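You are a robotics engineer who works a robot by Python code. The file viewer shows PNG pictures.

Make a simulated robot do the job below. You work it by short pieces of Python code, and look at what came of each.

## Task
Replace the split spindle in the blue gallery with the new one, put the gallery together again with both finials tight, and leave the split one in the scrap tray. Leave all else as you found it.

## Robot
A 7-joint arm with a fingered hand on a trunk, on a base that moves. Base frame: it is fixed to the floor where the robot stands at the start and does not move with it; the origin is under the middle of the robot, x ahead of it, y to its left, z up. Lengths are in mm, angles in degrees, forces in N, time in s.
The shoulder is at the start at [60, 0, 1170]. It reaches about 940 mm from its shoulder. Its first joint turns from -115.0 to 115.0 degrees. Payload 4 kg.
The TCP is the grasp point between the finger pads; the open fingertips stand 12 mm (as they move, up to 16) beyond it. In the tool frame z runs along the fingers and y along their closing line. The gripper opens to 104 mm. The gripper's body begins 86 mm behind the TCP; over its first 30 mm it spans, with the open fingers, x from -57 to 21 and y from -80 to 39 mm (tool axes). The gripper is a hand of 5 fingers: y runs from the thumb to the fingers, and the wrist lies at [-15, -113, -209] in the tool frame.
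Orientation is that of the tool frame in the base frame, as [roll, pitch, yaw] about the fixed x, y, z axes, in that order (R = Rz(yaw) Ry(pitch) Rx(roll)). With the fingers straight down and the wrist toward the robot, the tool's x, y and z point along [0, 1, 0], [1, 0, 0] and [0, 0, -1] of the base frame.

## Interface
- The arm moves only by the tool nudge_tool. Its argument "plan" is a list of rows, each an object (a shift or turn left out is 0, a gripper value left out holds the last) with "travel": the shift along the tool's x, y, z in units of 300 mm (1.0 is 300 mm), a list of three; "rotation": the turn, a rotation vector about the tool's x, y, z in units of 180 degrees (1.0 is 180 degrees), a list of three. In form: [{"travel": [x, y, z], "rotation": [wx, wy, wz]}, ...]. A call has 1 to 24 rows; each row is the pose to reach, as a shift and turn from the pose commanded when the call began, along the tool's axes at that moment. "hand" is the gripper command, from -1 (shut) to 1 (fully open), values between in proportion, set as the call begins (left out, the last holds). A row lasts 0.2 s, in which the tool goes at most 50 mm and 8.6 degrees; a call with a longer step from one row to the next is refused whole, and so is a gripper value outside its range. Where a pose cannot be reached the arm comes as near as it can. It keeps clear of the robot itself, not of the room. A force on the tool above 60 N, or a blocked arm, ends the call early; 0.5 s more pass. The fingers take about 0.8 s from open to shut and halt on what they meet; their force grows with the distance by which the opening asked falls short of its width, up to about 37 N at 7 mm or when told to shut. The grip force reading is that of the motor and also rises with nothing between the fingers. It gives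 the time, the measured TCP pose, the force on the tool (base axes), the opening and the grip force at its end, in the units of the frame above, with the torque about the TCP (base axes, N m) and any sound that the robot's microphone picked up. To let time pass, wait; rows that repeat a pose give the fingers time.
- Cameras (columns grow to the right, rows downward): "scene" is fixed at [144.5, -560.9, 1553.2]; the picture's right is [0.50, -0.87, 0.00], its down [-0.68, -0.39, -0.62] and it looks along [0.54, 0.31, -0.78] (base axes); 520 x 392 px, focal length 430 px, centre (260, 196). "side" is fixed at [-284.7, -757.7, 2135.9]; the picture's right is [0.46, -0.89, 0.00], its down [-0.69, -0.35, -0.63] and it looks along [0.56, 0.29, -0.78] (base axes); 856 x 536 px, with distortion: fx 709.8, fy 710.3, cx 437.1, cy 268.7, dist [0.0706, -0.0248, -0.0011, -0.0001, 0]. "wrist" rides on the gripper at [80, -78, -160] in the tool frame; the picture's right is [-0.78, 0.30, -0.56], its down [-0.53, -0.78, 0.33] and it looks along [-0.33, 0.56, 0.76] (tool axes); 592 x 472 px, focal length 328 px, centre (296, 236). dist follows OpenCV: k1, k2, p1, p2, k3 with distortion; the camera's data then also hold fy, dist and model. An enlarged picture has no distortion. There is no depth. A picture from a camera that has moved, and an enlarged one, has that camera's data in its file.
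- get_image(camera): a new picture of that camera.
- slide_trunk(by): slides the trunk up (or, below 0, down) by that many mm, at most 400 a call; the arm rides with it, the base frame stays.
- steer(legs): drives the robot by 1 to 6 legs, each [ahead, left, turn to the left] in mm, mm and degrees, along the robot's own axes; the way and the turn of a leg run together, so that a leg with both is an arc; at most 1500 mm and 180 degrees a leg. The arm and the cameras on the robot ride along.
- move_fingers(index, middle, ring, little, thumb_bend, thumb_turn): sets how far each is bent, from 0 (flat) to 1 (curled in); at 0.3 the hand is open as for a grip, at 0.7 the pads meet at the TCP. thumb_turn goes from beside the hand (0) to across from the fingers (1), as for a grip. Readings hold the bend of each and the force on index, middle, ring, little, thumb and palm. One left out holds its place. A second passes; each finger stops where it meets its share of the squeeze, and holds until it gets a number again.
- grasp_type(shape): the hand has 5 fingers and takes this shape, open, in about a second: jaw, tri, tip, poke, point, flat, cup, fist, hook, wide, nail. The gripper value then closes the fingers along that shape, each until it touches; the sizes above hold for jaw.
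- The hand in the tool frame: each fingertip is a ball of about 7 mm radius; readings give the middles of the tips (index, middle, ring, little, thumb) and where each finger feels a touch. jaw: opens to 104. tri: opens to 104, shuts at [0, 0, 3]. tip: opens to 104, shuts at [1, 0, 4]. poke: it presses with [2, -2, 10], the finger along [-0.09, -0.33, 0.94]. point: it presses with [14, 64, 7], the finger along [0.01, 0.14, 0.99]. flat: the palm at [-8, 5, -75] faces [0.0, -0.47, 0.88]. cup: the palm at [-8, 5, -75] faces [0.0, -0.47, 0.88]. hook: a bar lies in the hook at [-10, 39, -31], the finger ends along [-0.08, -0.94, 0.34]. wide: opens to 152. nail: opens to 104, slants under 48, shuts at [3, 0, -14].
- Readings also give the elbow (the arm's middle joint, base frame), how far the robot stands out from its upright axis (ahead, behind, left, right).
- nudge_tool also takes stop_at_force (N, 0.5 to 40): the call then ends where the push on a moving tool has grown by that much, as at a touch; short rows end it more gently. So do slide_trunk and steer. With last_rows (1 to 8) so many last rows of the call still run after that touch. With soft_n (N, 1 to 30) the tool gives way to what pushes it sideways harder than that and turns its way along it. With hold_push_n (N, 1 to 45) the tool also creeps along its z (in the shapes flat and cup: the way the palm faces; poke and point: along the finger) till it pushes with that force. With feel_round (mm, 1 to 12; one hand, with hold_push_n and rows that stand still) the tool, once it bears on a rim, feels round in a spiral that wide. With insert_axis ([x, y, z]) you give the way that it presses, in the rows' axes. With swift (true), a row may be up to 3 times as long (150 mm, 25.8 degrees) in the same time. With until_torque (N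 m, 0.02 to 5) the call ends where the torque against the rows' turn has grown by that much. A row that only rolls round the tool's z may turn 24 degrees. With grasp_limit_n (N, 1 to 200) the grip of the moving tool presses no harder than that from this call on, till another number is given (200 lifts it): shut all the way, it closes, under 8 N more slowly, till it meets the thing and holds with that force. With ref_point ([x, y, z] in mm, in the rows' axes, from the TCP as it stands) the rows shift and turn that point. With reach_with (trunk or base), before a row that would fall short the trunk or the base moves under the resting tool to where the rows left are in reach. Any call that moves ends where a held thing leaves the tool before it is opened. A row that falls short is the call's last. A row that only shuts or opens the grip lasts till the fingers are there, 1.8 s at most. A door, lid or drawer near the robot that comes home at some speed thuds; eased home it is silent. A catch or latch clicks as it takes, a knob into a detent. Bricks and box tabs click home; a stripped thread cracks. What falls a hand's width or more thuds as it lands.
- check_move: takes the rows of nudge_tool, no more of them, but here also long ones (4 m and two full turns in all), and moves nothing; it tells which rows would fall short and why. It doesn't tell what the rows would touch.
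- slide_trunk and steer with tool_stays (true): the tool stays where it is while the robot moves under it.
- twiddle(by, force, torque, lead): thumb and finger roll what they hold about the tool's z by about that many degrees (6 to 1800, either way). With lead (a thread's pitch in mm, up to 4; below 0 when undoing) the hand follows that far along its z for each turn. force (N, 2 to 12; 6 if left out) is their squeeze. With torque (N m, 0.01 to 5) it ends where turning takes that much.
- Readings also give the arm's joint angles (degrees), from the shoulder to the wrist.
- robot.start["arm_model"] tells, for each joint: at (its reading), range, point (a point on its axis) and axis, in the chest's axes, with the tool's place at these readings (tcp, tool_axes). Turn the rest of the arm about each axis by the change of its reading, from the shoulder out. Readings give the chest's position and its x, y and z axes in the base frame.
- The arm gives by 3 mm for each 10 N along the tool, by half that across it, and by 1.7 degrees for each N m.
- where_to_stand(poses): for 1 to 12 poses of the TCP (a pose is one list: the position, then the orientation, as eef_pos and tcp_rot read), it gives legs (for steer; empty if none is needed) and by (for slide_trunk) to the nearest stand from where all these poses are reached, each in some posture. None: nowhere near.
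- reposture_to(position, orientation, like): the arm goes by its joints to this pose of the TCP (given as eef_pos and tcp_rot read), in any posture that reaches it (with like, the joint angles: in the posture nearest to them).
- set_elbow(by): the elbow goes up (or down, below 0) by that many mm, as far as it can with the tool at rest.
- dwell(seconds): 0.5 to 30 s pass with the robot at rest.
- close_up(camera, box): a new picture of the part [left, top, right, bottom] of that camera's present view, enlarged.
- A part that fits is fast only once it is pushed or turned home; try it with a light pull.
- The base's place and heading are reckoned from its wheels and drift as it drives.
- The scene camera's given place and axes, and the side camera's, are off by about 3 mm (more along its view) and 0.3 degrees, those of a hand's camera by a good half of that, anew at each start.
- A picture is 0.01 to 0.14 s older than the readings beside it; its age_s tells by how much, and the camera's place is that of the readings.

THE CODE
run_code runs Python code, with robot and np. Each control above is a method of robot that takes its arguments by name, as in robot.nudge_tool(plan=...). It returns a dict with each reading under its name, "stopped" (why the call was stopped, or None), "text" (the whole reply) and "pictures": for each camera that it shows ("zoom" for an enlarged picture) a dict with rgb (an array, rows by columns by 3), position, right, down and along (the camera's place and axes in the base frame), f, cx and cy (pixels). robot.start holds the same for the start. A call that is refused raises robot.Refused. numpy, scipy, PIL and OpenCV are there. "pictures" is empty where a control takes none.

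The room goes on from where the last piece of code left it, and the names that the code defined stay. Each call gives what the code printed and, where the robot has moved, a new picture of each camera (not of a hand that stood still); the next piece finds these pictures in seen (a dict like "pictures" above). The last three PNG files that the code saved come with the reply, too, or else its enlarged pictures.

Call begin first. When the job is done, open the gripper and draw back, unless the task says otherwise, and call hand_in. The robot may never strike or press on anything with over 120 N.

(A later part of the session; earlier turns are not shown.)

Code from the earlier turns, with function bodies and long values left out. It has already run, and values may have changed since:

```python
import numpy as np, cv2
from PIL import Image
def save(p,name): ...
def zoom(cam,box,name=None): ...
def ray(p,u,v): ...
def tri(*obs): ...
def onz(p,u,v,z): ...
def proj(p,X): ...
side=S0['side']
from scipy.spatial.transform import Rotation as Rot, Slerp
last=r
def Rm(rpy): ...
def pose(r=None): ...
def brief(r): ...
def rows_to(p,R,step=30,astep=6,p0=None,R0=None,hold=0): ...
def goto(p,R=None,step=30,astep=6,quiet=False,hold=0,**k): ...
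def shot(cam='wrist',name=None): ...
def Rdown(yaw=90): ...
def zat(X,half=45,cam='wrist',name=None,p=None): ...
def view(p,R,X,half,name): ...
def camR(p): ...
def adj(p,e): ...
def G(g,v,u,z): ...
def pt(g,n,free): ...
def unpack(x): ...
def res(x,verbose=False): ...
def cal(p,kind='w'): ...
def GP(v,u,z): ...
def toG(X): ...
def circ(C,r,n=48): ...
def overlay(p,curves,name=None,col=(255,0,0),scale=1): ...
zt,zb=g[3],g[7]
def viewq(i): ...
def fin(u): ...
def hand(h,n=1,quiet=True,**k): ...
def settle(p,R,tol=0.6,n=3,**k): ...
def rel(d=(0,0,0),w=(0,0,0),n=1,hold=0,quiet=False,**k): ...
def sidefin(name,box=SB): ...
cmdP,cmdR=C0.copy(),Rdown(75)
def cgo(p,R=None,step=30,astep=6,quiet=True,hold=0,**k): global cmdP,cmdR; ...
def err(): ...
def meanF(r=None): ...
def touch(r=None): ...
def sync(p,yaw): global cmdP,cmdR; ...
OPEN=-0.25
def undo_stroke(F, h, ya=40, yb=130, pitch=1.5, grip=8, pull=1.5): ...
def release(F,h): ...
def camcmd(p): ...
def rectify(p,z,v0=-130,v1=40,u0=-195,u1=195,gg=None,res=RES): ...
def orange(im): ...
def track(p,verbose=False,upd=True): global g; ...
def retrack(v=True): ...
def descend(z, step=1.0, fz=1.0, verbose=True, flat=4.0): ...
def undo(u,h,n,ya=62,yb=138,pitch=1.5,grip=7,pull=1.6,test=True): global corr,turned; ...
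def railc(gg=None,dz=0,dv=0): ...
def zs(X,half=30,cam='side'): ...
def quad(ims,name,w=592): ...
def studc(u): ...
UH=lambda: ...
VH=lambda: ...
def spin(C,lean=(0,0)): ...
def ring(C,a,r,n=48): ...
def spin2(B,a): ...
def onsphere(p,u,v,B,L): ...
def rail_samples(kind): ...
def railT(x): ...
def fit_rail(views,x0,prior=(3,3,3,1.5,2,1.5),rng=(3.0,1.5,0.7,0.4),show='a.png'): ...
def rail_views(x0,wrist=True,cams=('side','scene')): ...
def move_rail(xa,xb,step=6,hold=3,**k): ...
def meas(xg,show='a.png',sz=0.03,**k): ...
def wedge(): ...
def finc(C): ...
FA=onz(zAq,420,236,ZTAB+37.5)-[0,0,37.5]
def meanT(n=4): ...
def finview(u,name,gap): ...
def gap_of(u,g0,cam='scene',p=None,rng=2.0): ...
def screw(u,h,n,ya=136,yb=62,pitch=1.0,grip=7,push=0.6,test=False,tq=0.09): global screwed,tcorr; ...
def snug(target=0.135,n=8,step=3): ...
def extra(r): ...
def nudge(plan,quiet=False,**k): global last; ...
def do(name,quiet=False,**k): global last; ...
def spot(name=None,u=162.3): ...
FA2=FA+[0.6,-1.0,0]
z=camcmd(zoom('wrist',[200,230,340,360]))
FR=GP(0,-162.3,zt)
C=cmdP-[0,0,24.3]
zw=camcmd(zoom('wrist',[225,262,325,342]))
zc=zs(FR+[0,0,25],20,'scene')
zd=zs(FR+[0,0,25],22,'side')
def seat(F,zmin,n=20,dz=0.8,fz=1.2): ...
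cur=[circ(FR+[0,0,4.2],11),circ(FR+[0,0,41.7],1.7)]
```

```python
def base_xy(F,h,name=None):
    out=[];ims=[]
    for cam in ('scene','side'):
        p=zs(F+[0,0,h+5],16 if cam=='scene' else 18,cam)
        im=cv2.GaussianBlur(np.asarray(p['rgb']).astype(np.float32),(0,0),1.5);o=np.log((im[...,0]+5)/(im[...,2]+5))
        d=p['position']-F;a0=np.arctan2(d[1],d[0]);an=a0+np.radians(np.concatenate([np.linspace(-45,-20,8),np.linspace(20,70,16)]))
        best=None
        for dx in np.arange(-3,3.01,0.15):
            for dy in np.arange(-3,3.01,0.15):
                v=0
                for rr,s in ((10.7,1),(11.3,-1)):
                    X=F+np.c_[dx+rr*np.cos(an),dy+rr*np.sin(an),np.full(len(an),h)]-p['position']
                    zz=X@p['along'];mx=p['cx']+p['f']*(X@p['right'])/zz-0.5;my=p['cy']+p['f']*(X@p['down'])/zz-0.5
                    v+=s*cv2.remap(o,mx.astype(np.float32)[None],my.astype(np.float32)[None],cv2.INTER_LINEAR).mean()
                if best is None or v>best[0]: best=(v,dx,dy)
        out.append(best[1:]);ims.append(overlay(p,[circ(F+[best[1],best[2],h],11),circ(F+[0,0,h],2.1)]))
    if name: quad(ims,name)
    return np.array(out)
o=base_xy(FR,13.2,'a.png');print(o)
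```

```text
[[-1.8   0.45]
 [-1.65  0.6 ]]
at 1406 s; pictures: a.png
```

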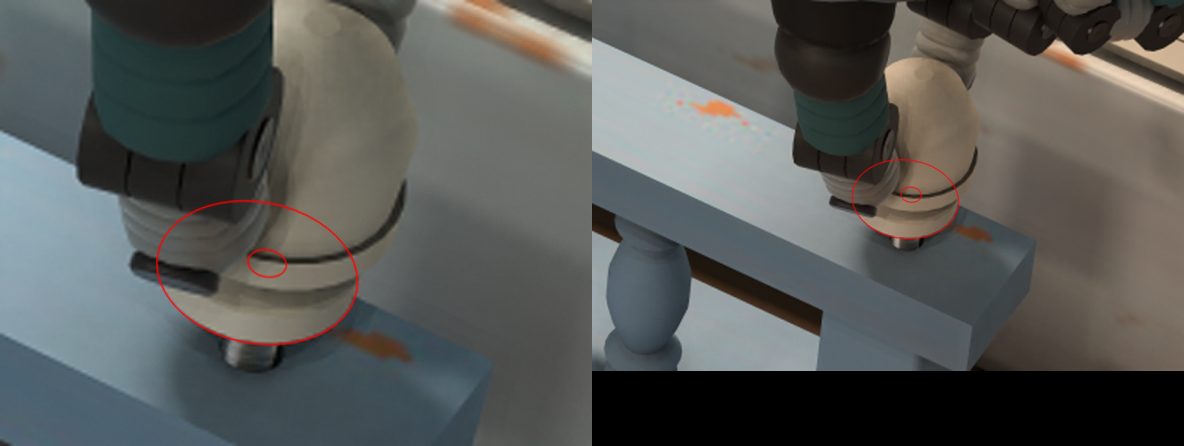

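```python
cgo(cmdP+[0,0,1.6],hold=1)
cgo(cmdP+[1.6,-0.45,0],hold=3)
print(seat(FR,zt+26))
cur=[circ(FR+[0,0,4.2],11),circ(FR+[0,0,41.7],1.7)]
quad([overlay(zs(FR+[0,0,25],22,'side'),cur),overlay(zs(FR+[0,0,25],20,'scene'),cur)],'a.png')
```

```text
[ 1.34  2.06 37.4 ] [-0.05  0.15 -0.26] [-0.02, -0.02, 0.02]
[ 1.34  2.06 36.6 ] [-0.02  0.07  0.  ] [0.0, 0.06, 0.01]
[ 1.34  2.06 35.8 ] [-0.22  0.08 -0.33] [0.01, 0.03, 0.0]
[ 1.34  2.06 35.  ] [-1.3   0.23  0.35] [0.03, 0.04, 0.01]
[ 0.84  2.16 34.2 ] [-0.36 -0.09  0.21] [0.02, 0.01, -0.04]
[ 0.68  2.12 33.4 ] [-0.05 -0.33 -0.25] [-0.01, 0.0, 0.03]
[ 0.68  2.12 32.6 ] [ 0.01 -0.1  -0.06] [0.0, -0.05, 0.0]
[ 0.68  2.12 31.8 ] [-0.01  0.31 -0.43] [-0.02, -0.03, -0.01]
[ 0.68  2.12 31.  ] [ 0.05 -0.13 -0.12] [-0.04, 0.01, -0.01]
[ 0.68  2.12 30.2 ] [-0.29 -0.22 -0.05] [-0.03, 0.0, -0.03]
[ 0.55  2.02 29.4 ] [-0.53 -0.01 -0.02] [-0.03, 0.01, 0.02]
[ 0.31  2.02 28.6 ] [-0.26  0.16 -0.15] [0.0, 0.0, 0.0]
[ 0.31  2.02 27.8 ] [0.16 0.47 0.13] [0.03, 0.0, -0.03]
[ 0.38  2.23 27.  ] [0.54 0.14 1.42] [-0.03, -0.01, 0.02]
True
at 1429 s; pictures: scene, wrist, side, a.png
```

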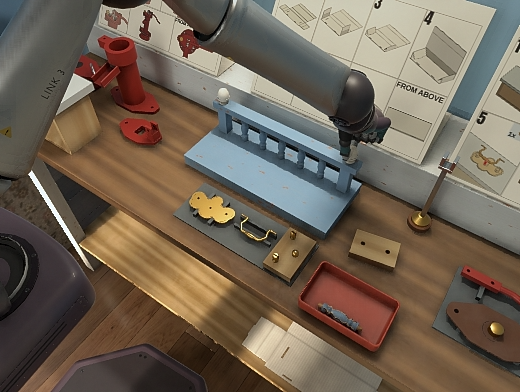

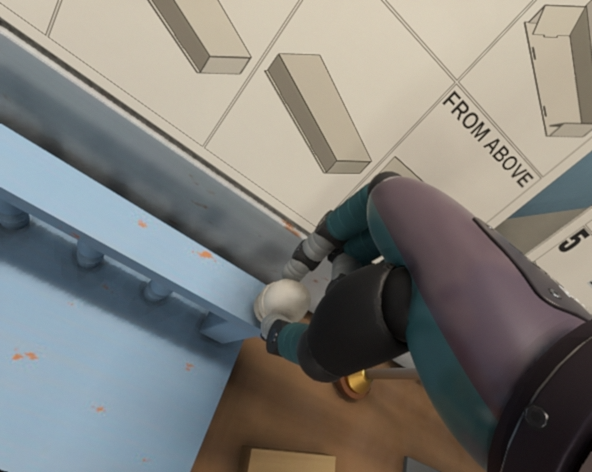

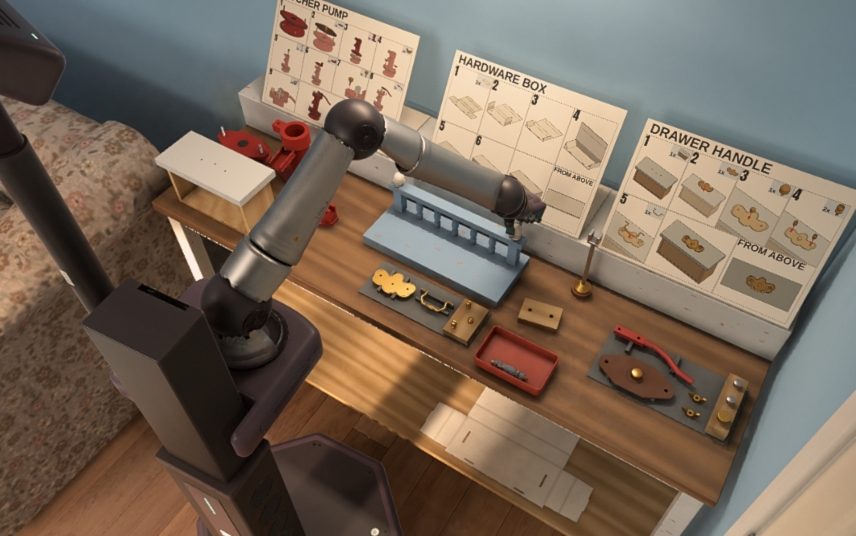

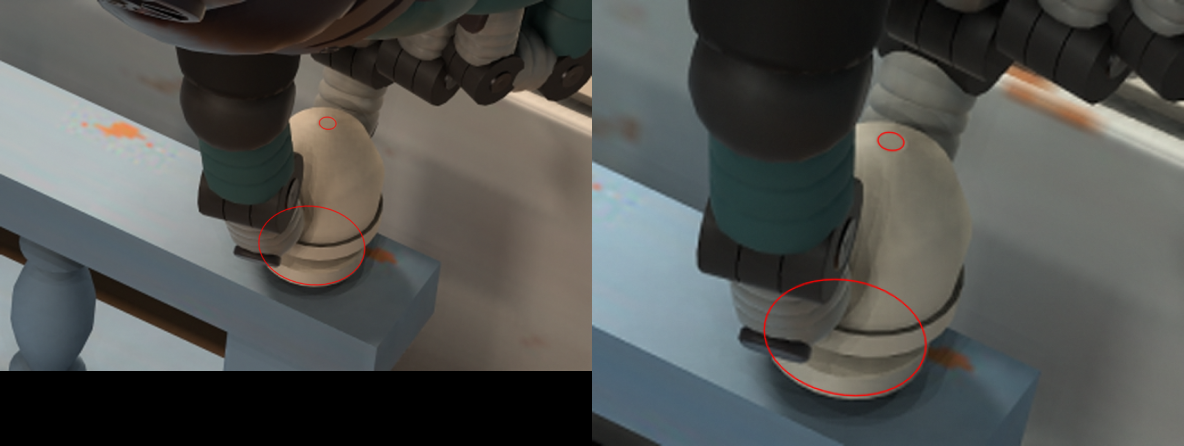

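```python
d=cmdP-FR;d2=Rot.from_euler('z',-40,degrees=True).apply(d*[0.8,0.8,1])+d*[0.2,0.2,0]
cgo(FR+d2-[0,0,0.2],Rdown(45),astep=3,hold=3,until_torque=0.12,quiet=False)
hand(OPEN,3);print('gap',gap_of(-162.3,3.8),gap_of(-162.3,3.8,'side'))
screwed=40;toff=np.array([-0.2,0.2,0.]);tcorr=np.array([0.3,-0.6,0.])
hR=23+4.1
hR,st=screw(-162.3,hR,4,ya=118,yb=44)
if st=='more': hR,st=screw(-162.3,hR,1,ya=118,yb=44,test=True)
print(hR,st);finview(-162.3,'a.png',hR-23)
```

```text
t=1432.4 pos=[ 758.9 -417.3  942.7] rot=[179.9   0.1  45.1] F=[ 1.1 -2.1  1.5] T=[-0.04 -0.04  0.  ] open=21.1 gf=7.1 ff=[6.9, 0.0, 0.0, 0.1, 4.7, 0.1]
  > mean force: [1.7, -2.13, 1.53]
  > touch: [[-1.1, 11.6, 3.4], -, -, -, [0.2, -13.1, 1.8]]
  > joints allow a turn about the tool's z of: [100.0, -130.0]
gap 3.3 3.5
114 h=26.89 f1=[ 1.29 -1.88  0.34] T=[-0.03, -0.02, 0.01] [[-0.2, 11.5, 4.1], [1.1, -13.6, 1.6]] [[0.9, 11.7, 4.1], [0.0, -14.0, 3.0]] gap 3.09 3.19
188 h=26.69 f1=[-1.99  0.14  0.05] T=[0.01, -0.01, 0.02] [[1.1, 12.3, 2.8], [-0.7, -13.6, 2.3]] [[0.2, 11.7, 3.2], [-0.6, -12.4, 2.9]] gap 2.89 3.09
262 h=26.48 f1=[ 0.11 -2.31  0.39] T=[-0.02, -0.06, 0.03] [[-0.8, 11.1, 2.4], [-0.6, -14.3, 2.3]] [[0.3, 12.3, 4.2], [0.3, -12.3, 3.1]] gap 2.78 2.88
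336 h=26.28 f1=[-0.27 -2.45 -0.15] T=[-0.02, 0.03, 0.03] [[0.1, 11.5, 4.0], [0.2, -14.2, 3.0]] [[0.4, 12.3, 4.1], [-0.5, -13.2, 2.9]] gap 2.58 2.78
410 h=26.07 f1=[-0.66 -1.96 -0.19] T=[0.0, 0.05, 0.01] [[-0.2, 12.2, 3.8], [-2.1, -14.0, 2.1]] [[0.4, 12.2, 4.8], [-0.3, -13.5, 3.1]] pull [-0.1  -2.44 -2.6 ] gap 2.37 2.57
26.071944444444444 more
at 1503 s; pictures: scene, wrist, side, a.png
```

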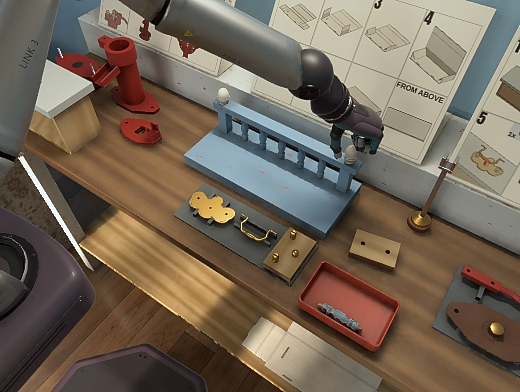

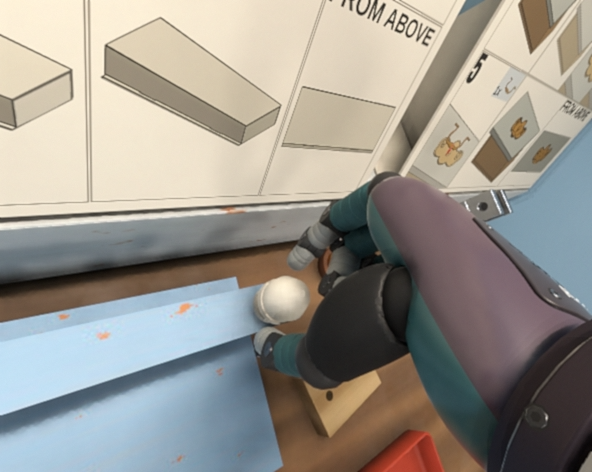

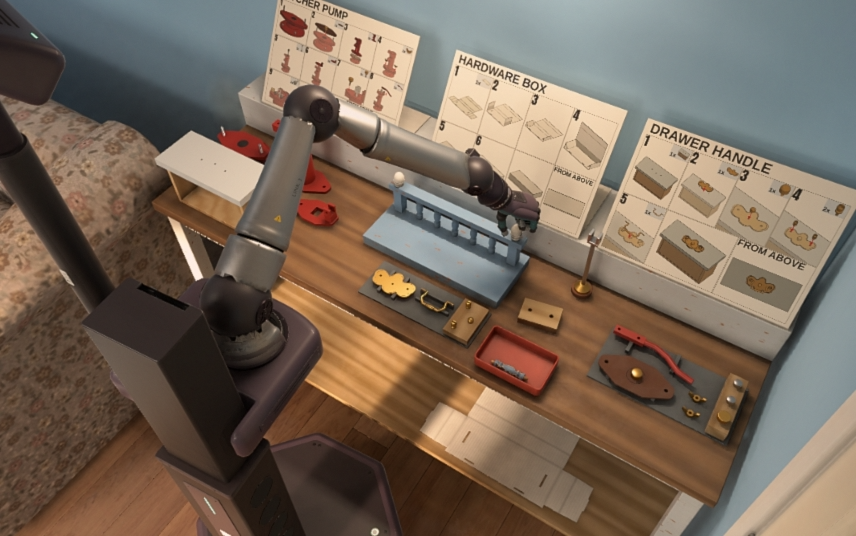

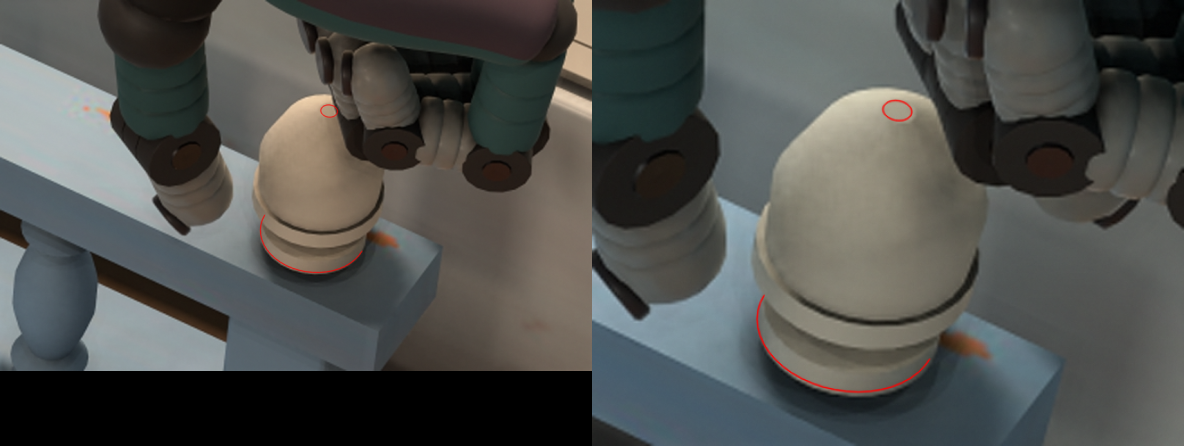

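```python
toff+=[-0.4,-0.3,0];tcorr+=[0.1,-0.5,0]
hR,st=screw(-162.3,hR,11,ya=118,yb=44)
print(hR,st);finview(-162.3,'a.png',hR-23)
```

```text
484 h=25.87 f1=[-1.32  0.38 -0.21] T=[0.03, 0.01, 0.03] [[0.3, 12.6, 3.2], [-0.1, -13.7, 3.1]] [[0.5, 11.6, 4.1], [0.8, -13.6, 3.0]] gap 2.27 2.37
558 h=25.66 f1=[ 2.23 -1.05  1.21] T=[-0.01, 0.0, 0.02] [[0.3, 12.5, 4.4], [-0.1, -14.2, 2.5]] [[-1.2, 12.4, 3.7], [-1.0, -14.0, 3.3]] gap 1.96 2.16
632 h=25.46 f1=[-1.19 -2.13  1.6 ] T=[-0.02, 0.0, 0.01] [[-0.1, 11.1, 3.2], [0.3, -13.7, 3.1]] [[0.0, 12.3, 4.1], [0.1, -12.8, 3.2]] gap 1.86 1.96
706 h=25.25 f1=[-1.4  -2.19  0.21] T=[0.0, 0.01, 0.05] [[0.5, 12.0, 3.9], [-0.2, -13.4, 3.4]] [[0.2, 12.8, 4.4], [0.2, -13.1, 2.9]] gap 1.65 1.75
780 h=25.04 f1=[ 0.17 -1.11  0.13] T=[-0.01, 0.01, -0.01] [[1.2, 11.7, 4.6], [-0.1, -11.9, 3.2]] [[0.3, 13.0, 4.2], [-0.3, -13.4, 2.0]] gap 1.44 1.54
854 h=24.84 f1=[-2.47 -1.19  0.1 ] T=[-0.02, -0.01, 0.01] [[0.9, 11.9, 4.0], [-0.7, -13.7, 2.5]] [[1.8, 12.2, 3.1], [0.9, -14.4, 2.5]] gap 1.24 1.44
928 h=24.63 f1=[-1.37 -0.68  2.21] T=[-0.02, -0.02, 0.02] [[0.7, 12.6, 2.9], [-0.1, -14.3, 1.9]] [[-0.2, 11.8, 3.8], [-0.3, -14.0, 2.7]] gap 1.13 1.23
1002 h=24.43 f1=[-3.   -0.17  0.04] T=[-0.03, 0.0, -0.01] [[-0.6, 11.9, 2.9], [-0.4, -13.2, 2.7]] [[0.8, 13.3, 4.8], [1.1, -12.7, 1.6]] gap 1.73 1.93
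   moved [ 0.9  -0.07] corr [-0.11 -1.11]
1076 h=24.22 f1=[ 0.86 -1.56  0.15] T=[-0.03, 0.01, 0.01] [[1.8, 12.0, 4.8], [-0.1, -14.8, 2.2]] [[0.5, 11.6, 3.7], [-1.2, -13.1, 2.7]] gap 0.52 0.82
1150 h=24.02 f1=[ 0.81 -1.82  0.11] T=[0.0, -0.03, 0.01] [[0.1, 12.6, 2.8], [-0.7, -14.3, 2.9]] [[-0.4, 12.1, 3.6], [1.0, -12.6, 2.7]] gap 0.42 0.62
1224 h=23.81 f1=[ 0.33 -3.23 -0.38] T=[0.0, -0.02, 0.05] [[1.4, 11.4, 4.2], [0.4, -14.4, 3.0]] [[-0.4, 12.0, 4.1], [0.6, -12.1, 3.8]] gap 0.21 0.41
23.81027777777778 more
at 1656 s; pictures: scene, wrist, side, a.png
```

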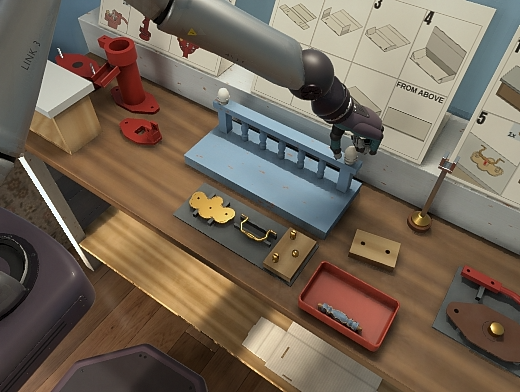

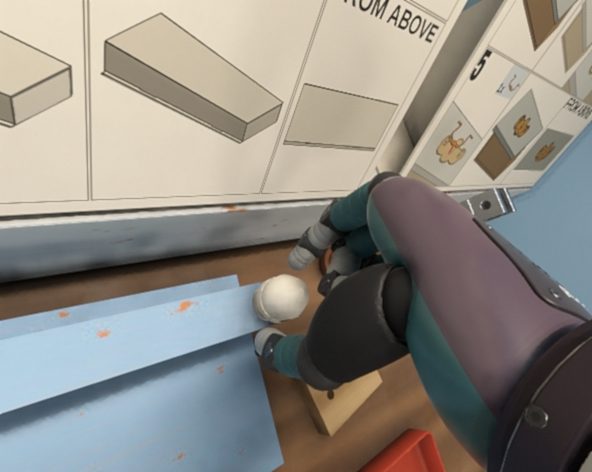

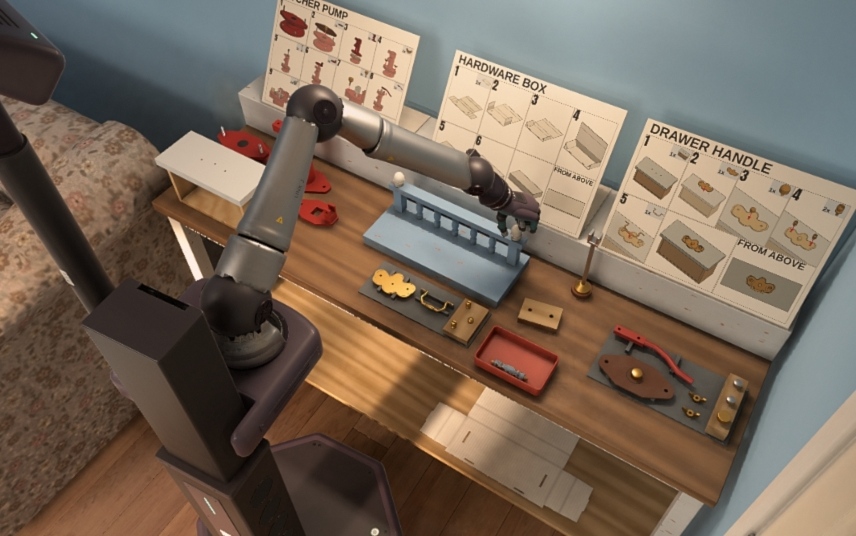

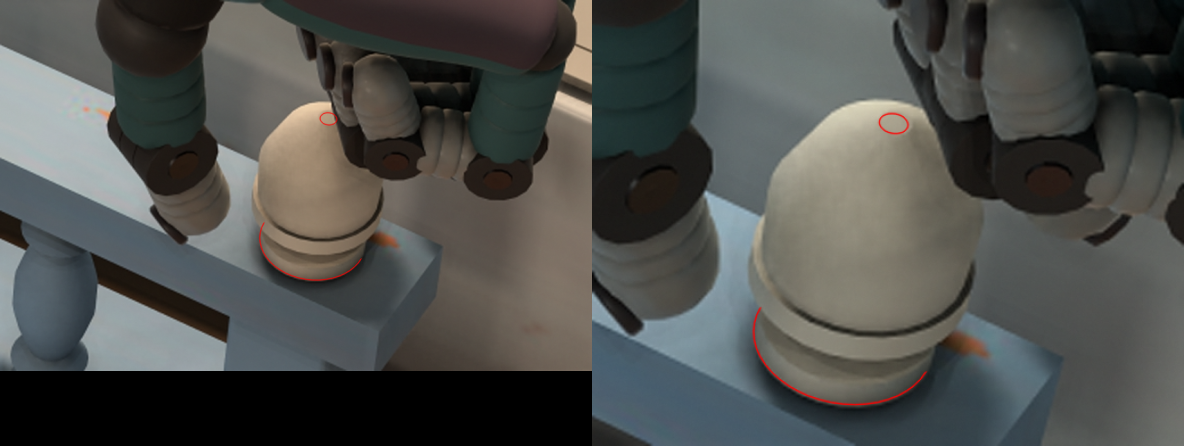

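```python
hR,st=screw(-162.3,hR,6,ya=118,yb=44,grip=9,tq=0.085);print(hR,st,last['tcp_rot'],err())
print(np.round(meanT(),3).tolist(),meanF(),last['opening'],last['fingertips'])
finview(-162.3,'a.png',0)
```

```text
1298 h=23.60 f1=[-1.27 -2.17 -0.21] T=[0.0, 0.01, 0.01] [[0.0, 11.5, 3.7], [0.0, -12.9, 2.6]] [[0.7, 13.4, 4.7], [-1.2, -12.7, 3.2]] gap 0.1 0.3
1372 h=23.40 f1=[-0.41 -2.02 -0.06] T=[0.01, -0.02, 0.01] [[-0.7, 11.6, 4.5], [0.1, -14.6, 2.8]] [[0.4, 12.0, 4.4], [0.5, -13.1, 2.5]] gap -0.2 0.1
1446 h=23.19 f1=[ 2.97 -1.85  0.48] T=[-0.03, 0.0, 0.03] [[-0.4, 11.1, 4.6], [-0.9, -14.0, 2.8]] [[-0.7, 12.5, 4.3], [-0.7, -13.7, 3.6]] gap -0.41 -0.21
1520 h=22.99 f1=[-1.7  -0.47  0.76] T=[0.01, 0.04, 0.03] [[0.0, 11.6, 3.9], [1.1, -12.5, 3.1]] [[-0.3, 12.0, 4.7], [0.8, -13.7, 2.6]] gap -0.51 -0.21
t=1723.7 pos=[ 757.6 -421.5  938.9] rot=[-179.8   -0.1   73.4] F=[0.6 0.7 0.6] T=[-0.01 -0.02  0.08] open=19.2 gf=9.5 ff=[8.7, 0.0, 0.0, 0.0, 8.4, 0.1]
 STOPPED: stopped in row 14: the torque grew by the amount asked; the commanded pose is now the measured one
  > touch: [[0.0, 11.7, 4.0], -, -, -, [1.3, -13.3, 2.9]]
  > joints allow a turn about the tool's z of: [130.0, -100.0]
  > stopped in row 14: the torque grew by the amount asked; the commanded pose is now the measured one
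1565 h=22.86 f1=[0.6 0.7 0.6] T=[-0.01, -0.02, 0.08] [[0.9, 12.5, 4.5], [0.0, -12.3, 2.4]] [[0.0, 11.7, 4.0], [1.3, -13.3, 2.9]]
22.86416666666667 stop [-179.8, -0.1, 73.4] (array([-0.44, -1.52,  0.79]), array([ 0.15,  0.16, -0.  ]))
[-0.012, -0.015, 0.055] [0.98 0.33 0.38] 19.1 [[0.3, 16.7, 4.9], [-7.8, -1.8, -59.2], [-25.0, -3.7, -65.8], [-37.1, -5.3, -70.1], [0.3, -18.7, 2.6]]
at 1726 s; pictures: scene, wrist, side, a.png
```

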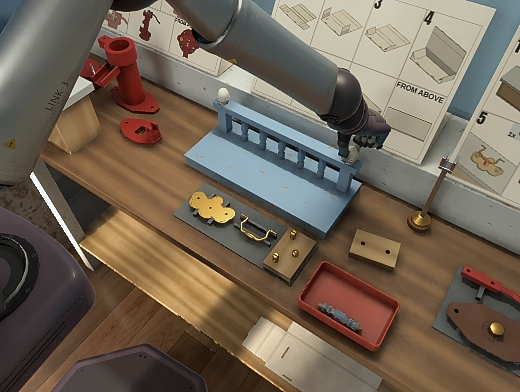

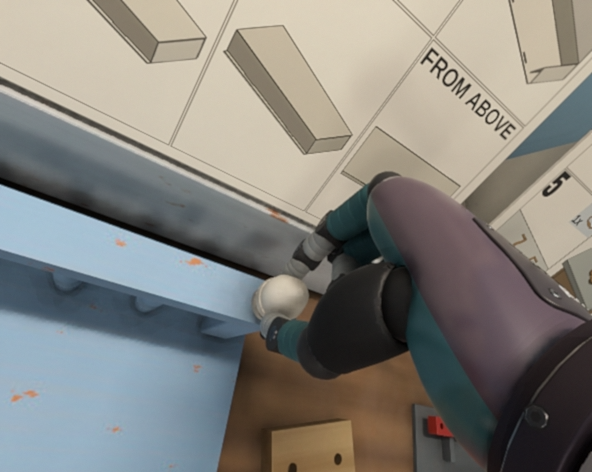

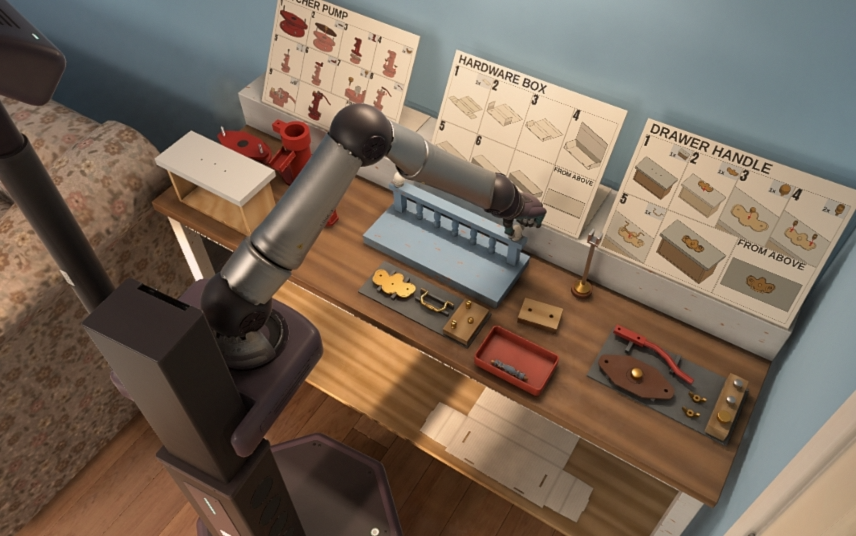

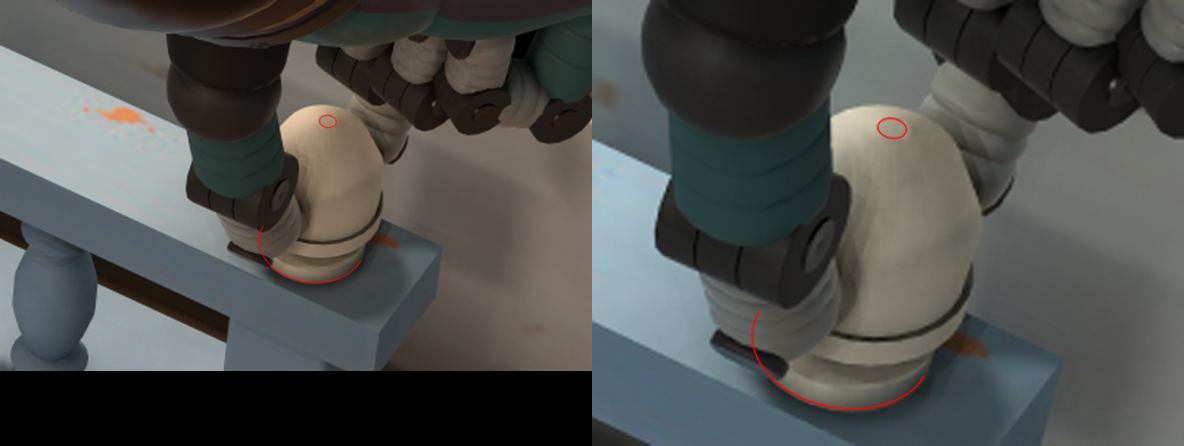

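```python
def snug(target=0.11,n=7,step=2.5,grip=13):
    hand(-1,4,grasp_limit_n=grip)
    for i in range(n):
        cgo(cmdP,Rot.from_euler('z',-step,degrees=True).as_matrix()@cmdR,astep=1.3,hold=2)
        T=meanT(5);print(last['tcp_rot'][2],np.round(T,3).tolist(),meanF(),last['finger forces'],touch())
        tx=last['touch'][4]
        if T[2]>target or (not isinstance(tx,str) and tx is not None and abs(tx[0])>2.8): break
print(last['touch'])
snug()
```

```text
[[0.1, 11.8, 3.6], None, None, None, [0.5, -13.5, 2.8]]
70.7 [-0.02, -0.02, 0.074] [ 0.6  -0.7   0.16] [12.4, 0.0, 0.0, 0.1, 11.7, 0.1] touch: [[0.0, 12.1, 3.5], -, -, -, [0.3, -13.1, 3.0]]
68.3 [-0.034, -0.016, 0.102] [ 0.6  -1.    0.26] [12.6, 0.0, 0.0, 0.1, 11.6, 0.0] touch: [[-0.3, 11.7, 3.7], -, -, -, [0.9, -13.4, 3.2]]
65.6 [-0.012, -0.024, 0.116] [ 0.93 -0.54 -0.09] [12.6, 0.0, 0.0, 0.0, 11.7, 0.0] touch: [[0.5, 11.5, 3.8], -, -, -, [0.7, -13.6, 2.7]]
at 1737 s; pictures: scene, wrist, side
```

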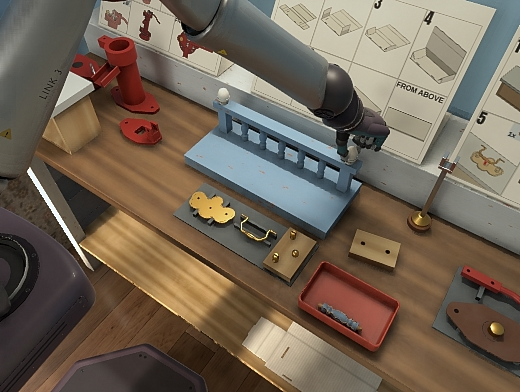

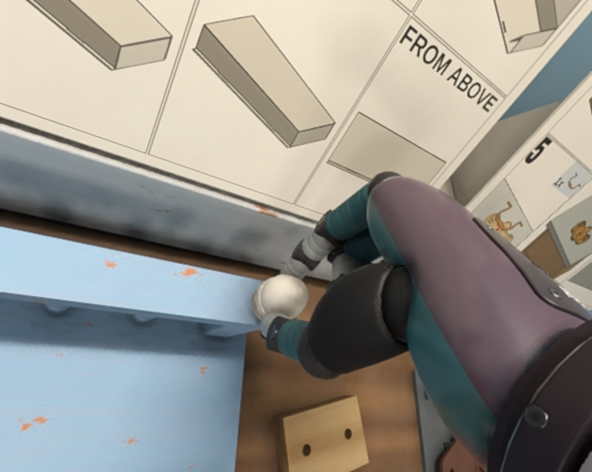

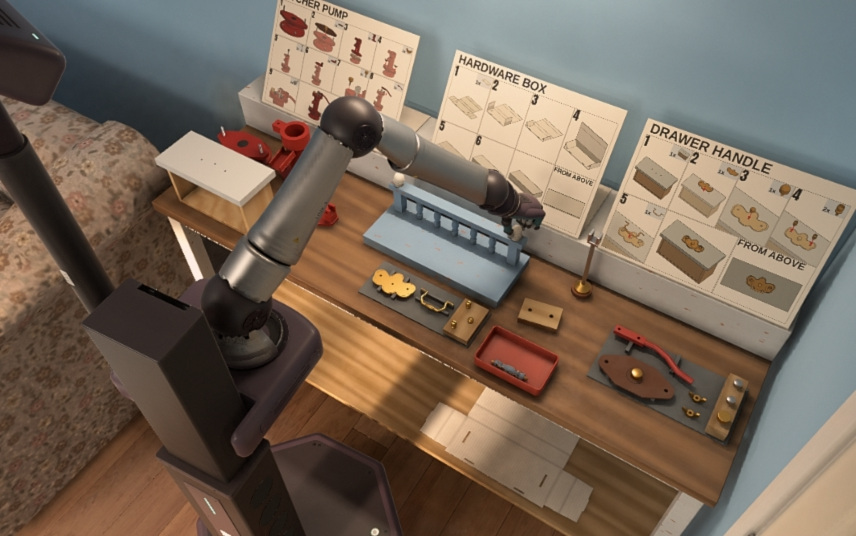

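```python
snug(target=0.14,n=2)
cgo(cmdP,Rot.from_euler('z',3,degrees=True).as_matrix()@cmdR,astep=1.5,hold=1)
hand(OPEN,4,False)
cgo(cmdP+[0,0,40],step=6,stop_at_force=3)
cgo(cmdP+[0,0,30],step=12)
retrack()
print('gaps R',gap_of(-162.3,0),gap_of(-162.3,0,'side'),'L',gap_of(162.3,0),gap_of(162.3,0,'side'),'spot',spot())
cgo(GP(-130,-60,1010),Rdown(85),step=15,quiet=False)
zoom('wrist',[0,40,330,330],'a.png');
```

```text
63.3 [-0.006, -0.04, 0.13] [ 0.97 -0.56 -0.1 ] [12.8, 0.0, 0.1, 0.0, 12.0, 0.0] touch: [[1.0, 11.8, 3.5], -, -, -, [1.3, -12.6, 2.3]]
60.7 [-0.016, -0.02, 0.118] [ 0.09 -1.39 -0.03] [12.5, 0.1, 0.1, 0.0, 12.0, 0.0] touch: [[1.4, 12.1, 4.3], -, -, -, [0.3, -13.3, 2.7]]
t=1747.8 pos=[ 755.9 -420.7  938.3] rot=[-179.7    0.    63.6] F=[-0.2 -0.2  0. ] T=[-0.01  0.02  0.01] open=37.8 gf=0.0 ff=[0.0, 0.0, 0.0, 0.0, 0.0, 0.1]
  > mean force: [0.78, -0.06, -0.07]
  > joints allow a turn about the tool's z of: [120.0, -110.0]
track n 12 dv,du,dyaw [ 4.91 -3.69] -0.559 rms 0.02
gaps R -0.4 -0.2 L -0.1 0.0 spot -27.5
t=1753.8 pos=[ 639.2 -305.3 1012. ] rot=[-179.9    0.1   84.5] F=[-0.1 -1.2  0.8] T=[ 0.03  0.01 -0.01] open=37.8 gf=0.1 ff=[0.0, 0.0, 0.0, 0.0, 0.1, 0.0]
  > joints allow a turn about the tool's z of: [220.0, -190.0]
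at 1754 s; pictures: scene, wrist, side, a.png
```

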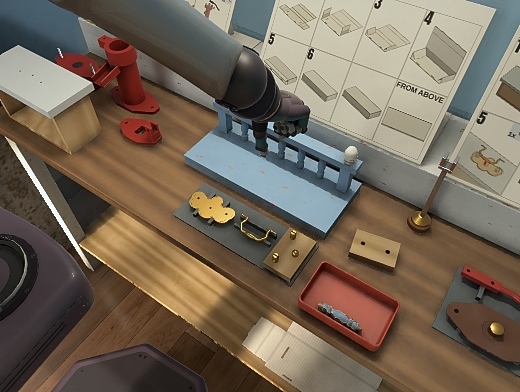

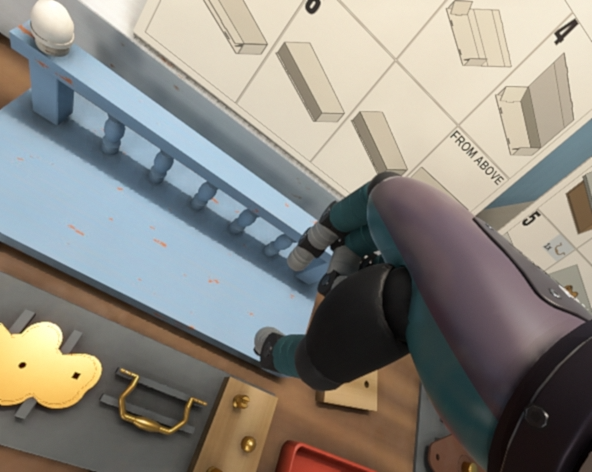

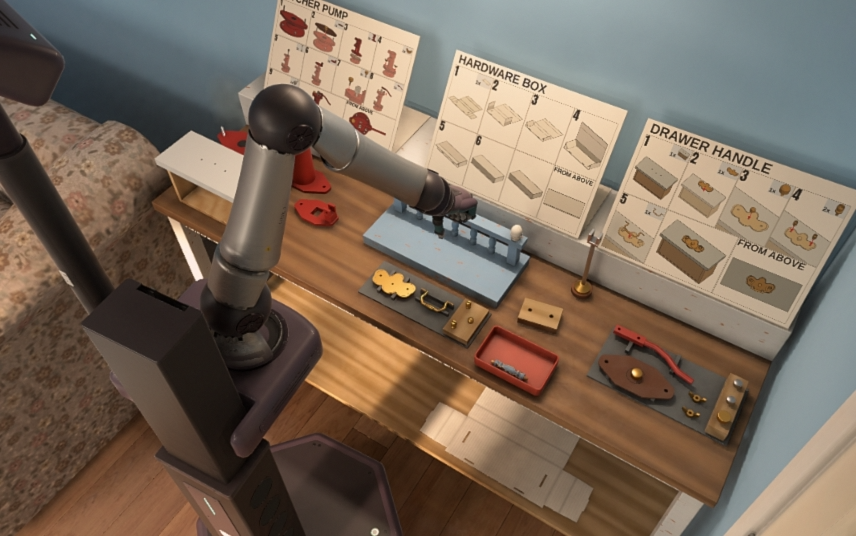

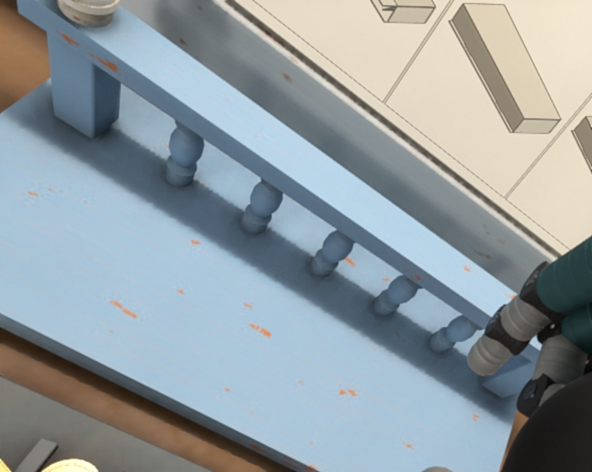

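```python
cgo([570,-100,1080],Rdown(90),step=20)
do('grasp_type',True,shape='jaw');hand(1.0,3,False,grasp_limit_n=200)
do('dwell',True,seconds=2)
retrack()
x0=np.array([0,0,zt,0,0,0.]);fit_rail(rail_views(x0,False),x0,prior=(0.3,0.3,3,1.5,0.01,0.05),show=None)
zoom('side',[360,160,560,310],'a.png')
now=shot('side');ns=shot('scene')
def edges(a): return cv2.cvtColor(np.asarray(a).astype(np.uint8),cv2.COLOR_RGB2GRAY)
a,b=edges(side['rgb']),edges(now['rgb']);Image.fromarray(np.dstack([a,b,b])).save('b.png')
zoom('scene',[280,140,430,360],'c.png');
```

```text
t=1759.3 pos=[ 569.7 -100.7 1082.8] rot=[-180.    -0.2   89.6] F=[ 0.7 -0.5  0.1] T=[-0.01  0.   -0.01] open=99.3 gf=0.1 ff=[0.0, 0.0, 0.0, 0.0, 0.0, 0.1]
  > mean force: [0.34, 0.09, 0.2]
  > joints allow a turn about the tool's z of: [0.0, 0.0]
track n 12 dv,du,dyaw [ 4.91 -3.68] -0.559 rms 0.03
rail [  0.12  -0.5  915.49   0.11  -0.    -0.02] sd [0.22 0.11 0.25 0.04 0.01 0.03] wrist [0. 0. 0. 0. 0. 0.] n 203 med 0.116
  under-holes L [  0.18 161.83 899.91] R [   0.06 -162.77  899.26]
at 1761 s; pictures: scene, wrist, side, a.png, b.png, c.png
```

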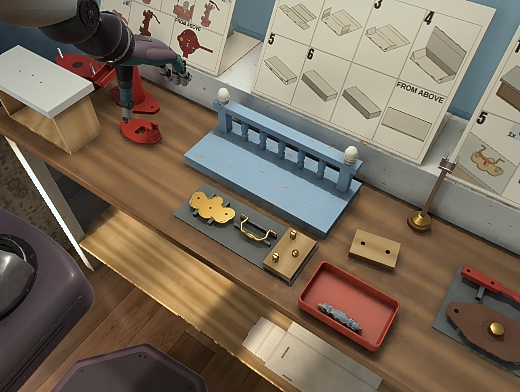

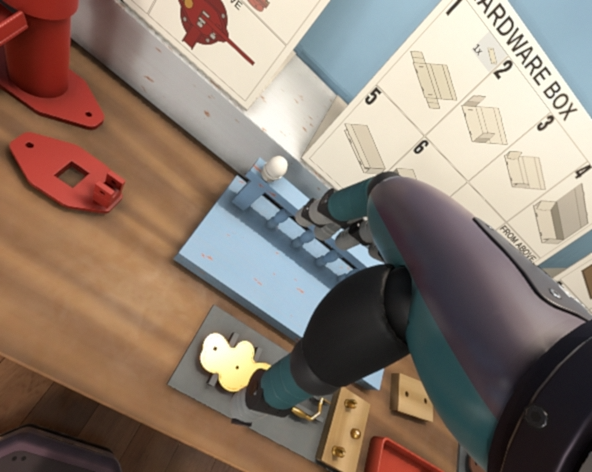

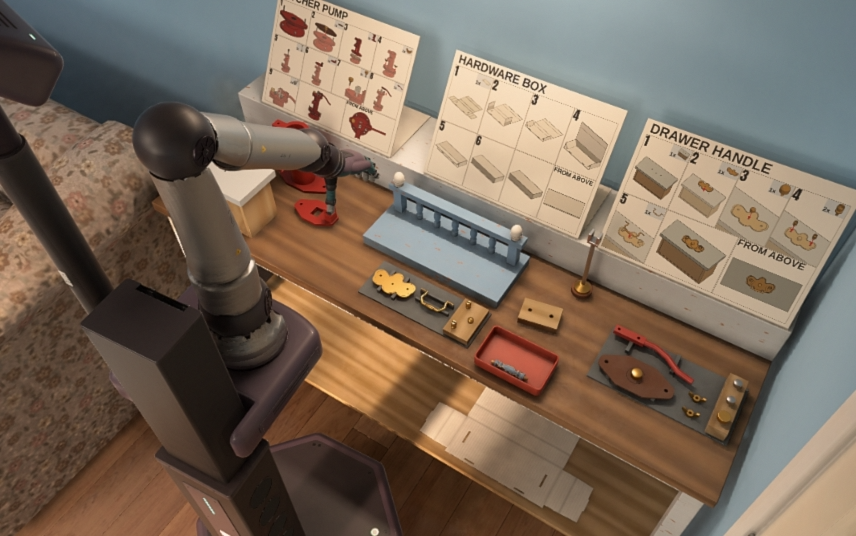

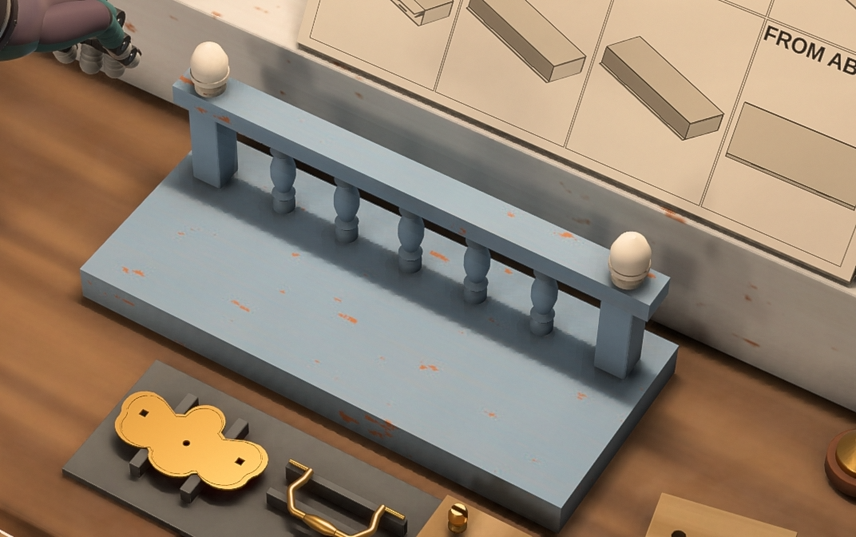

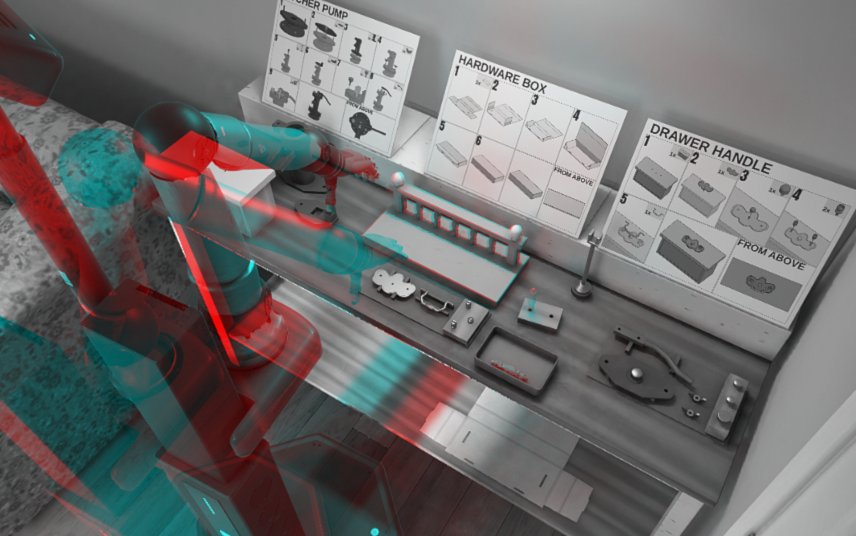

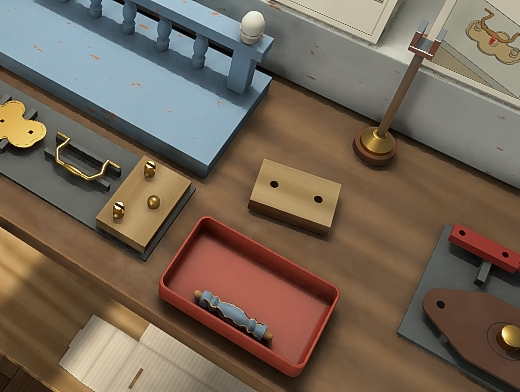

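Request:
hand_in()

```text
Handed in.
```

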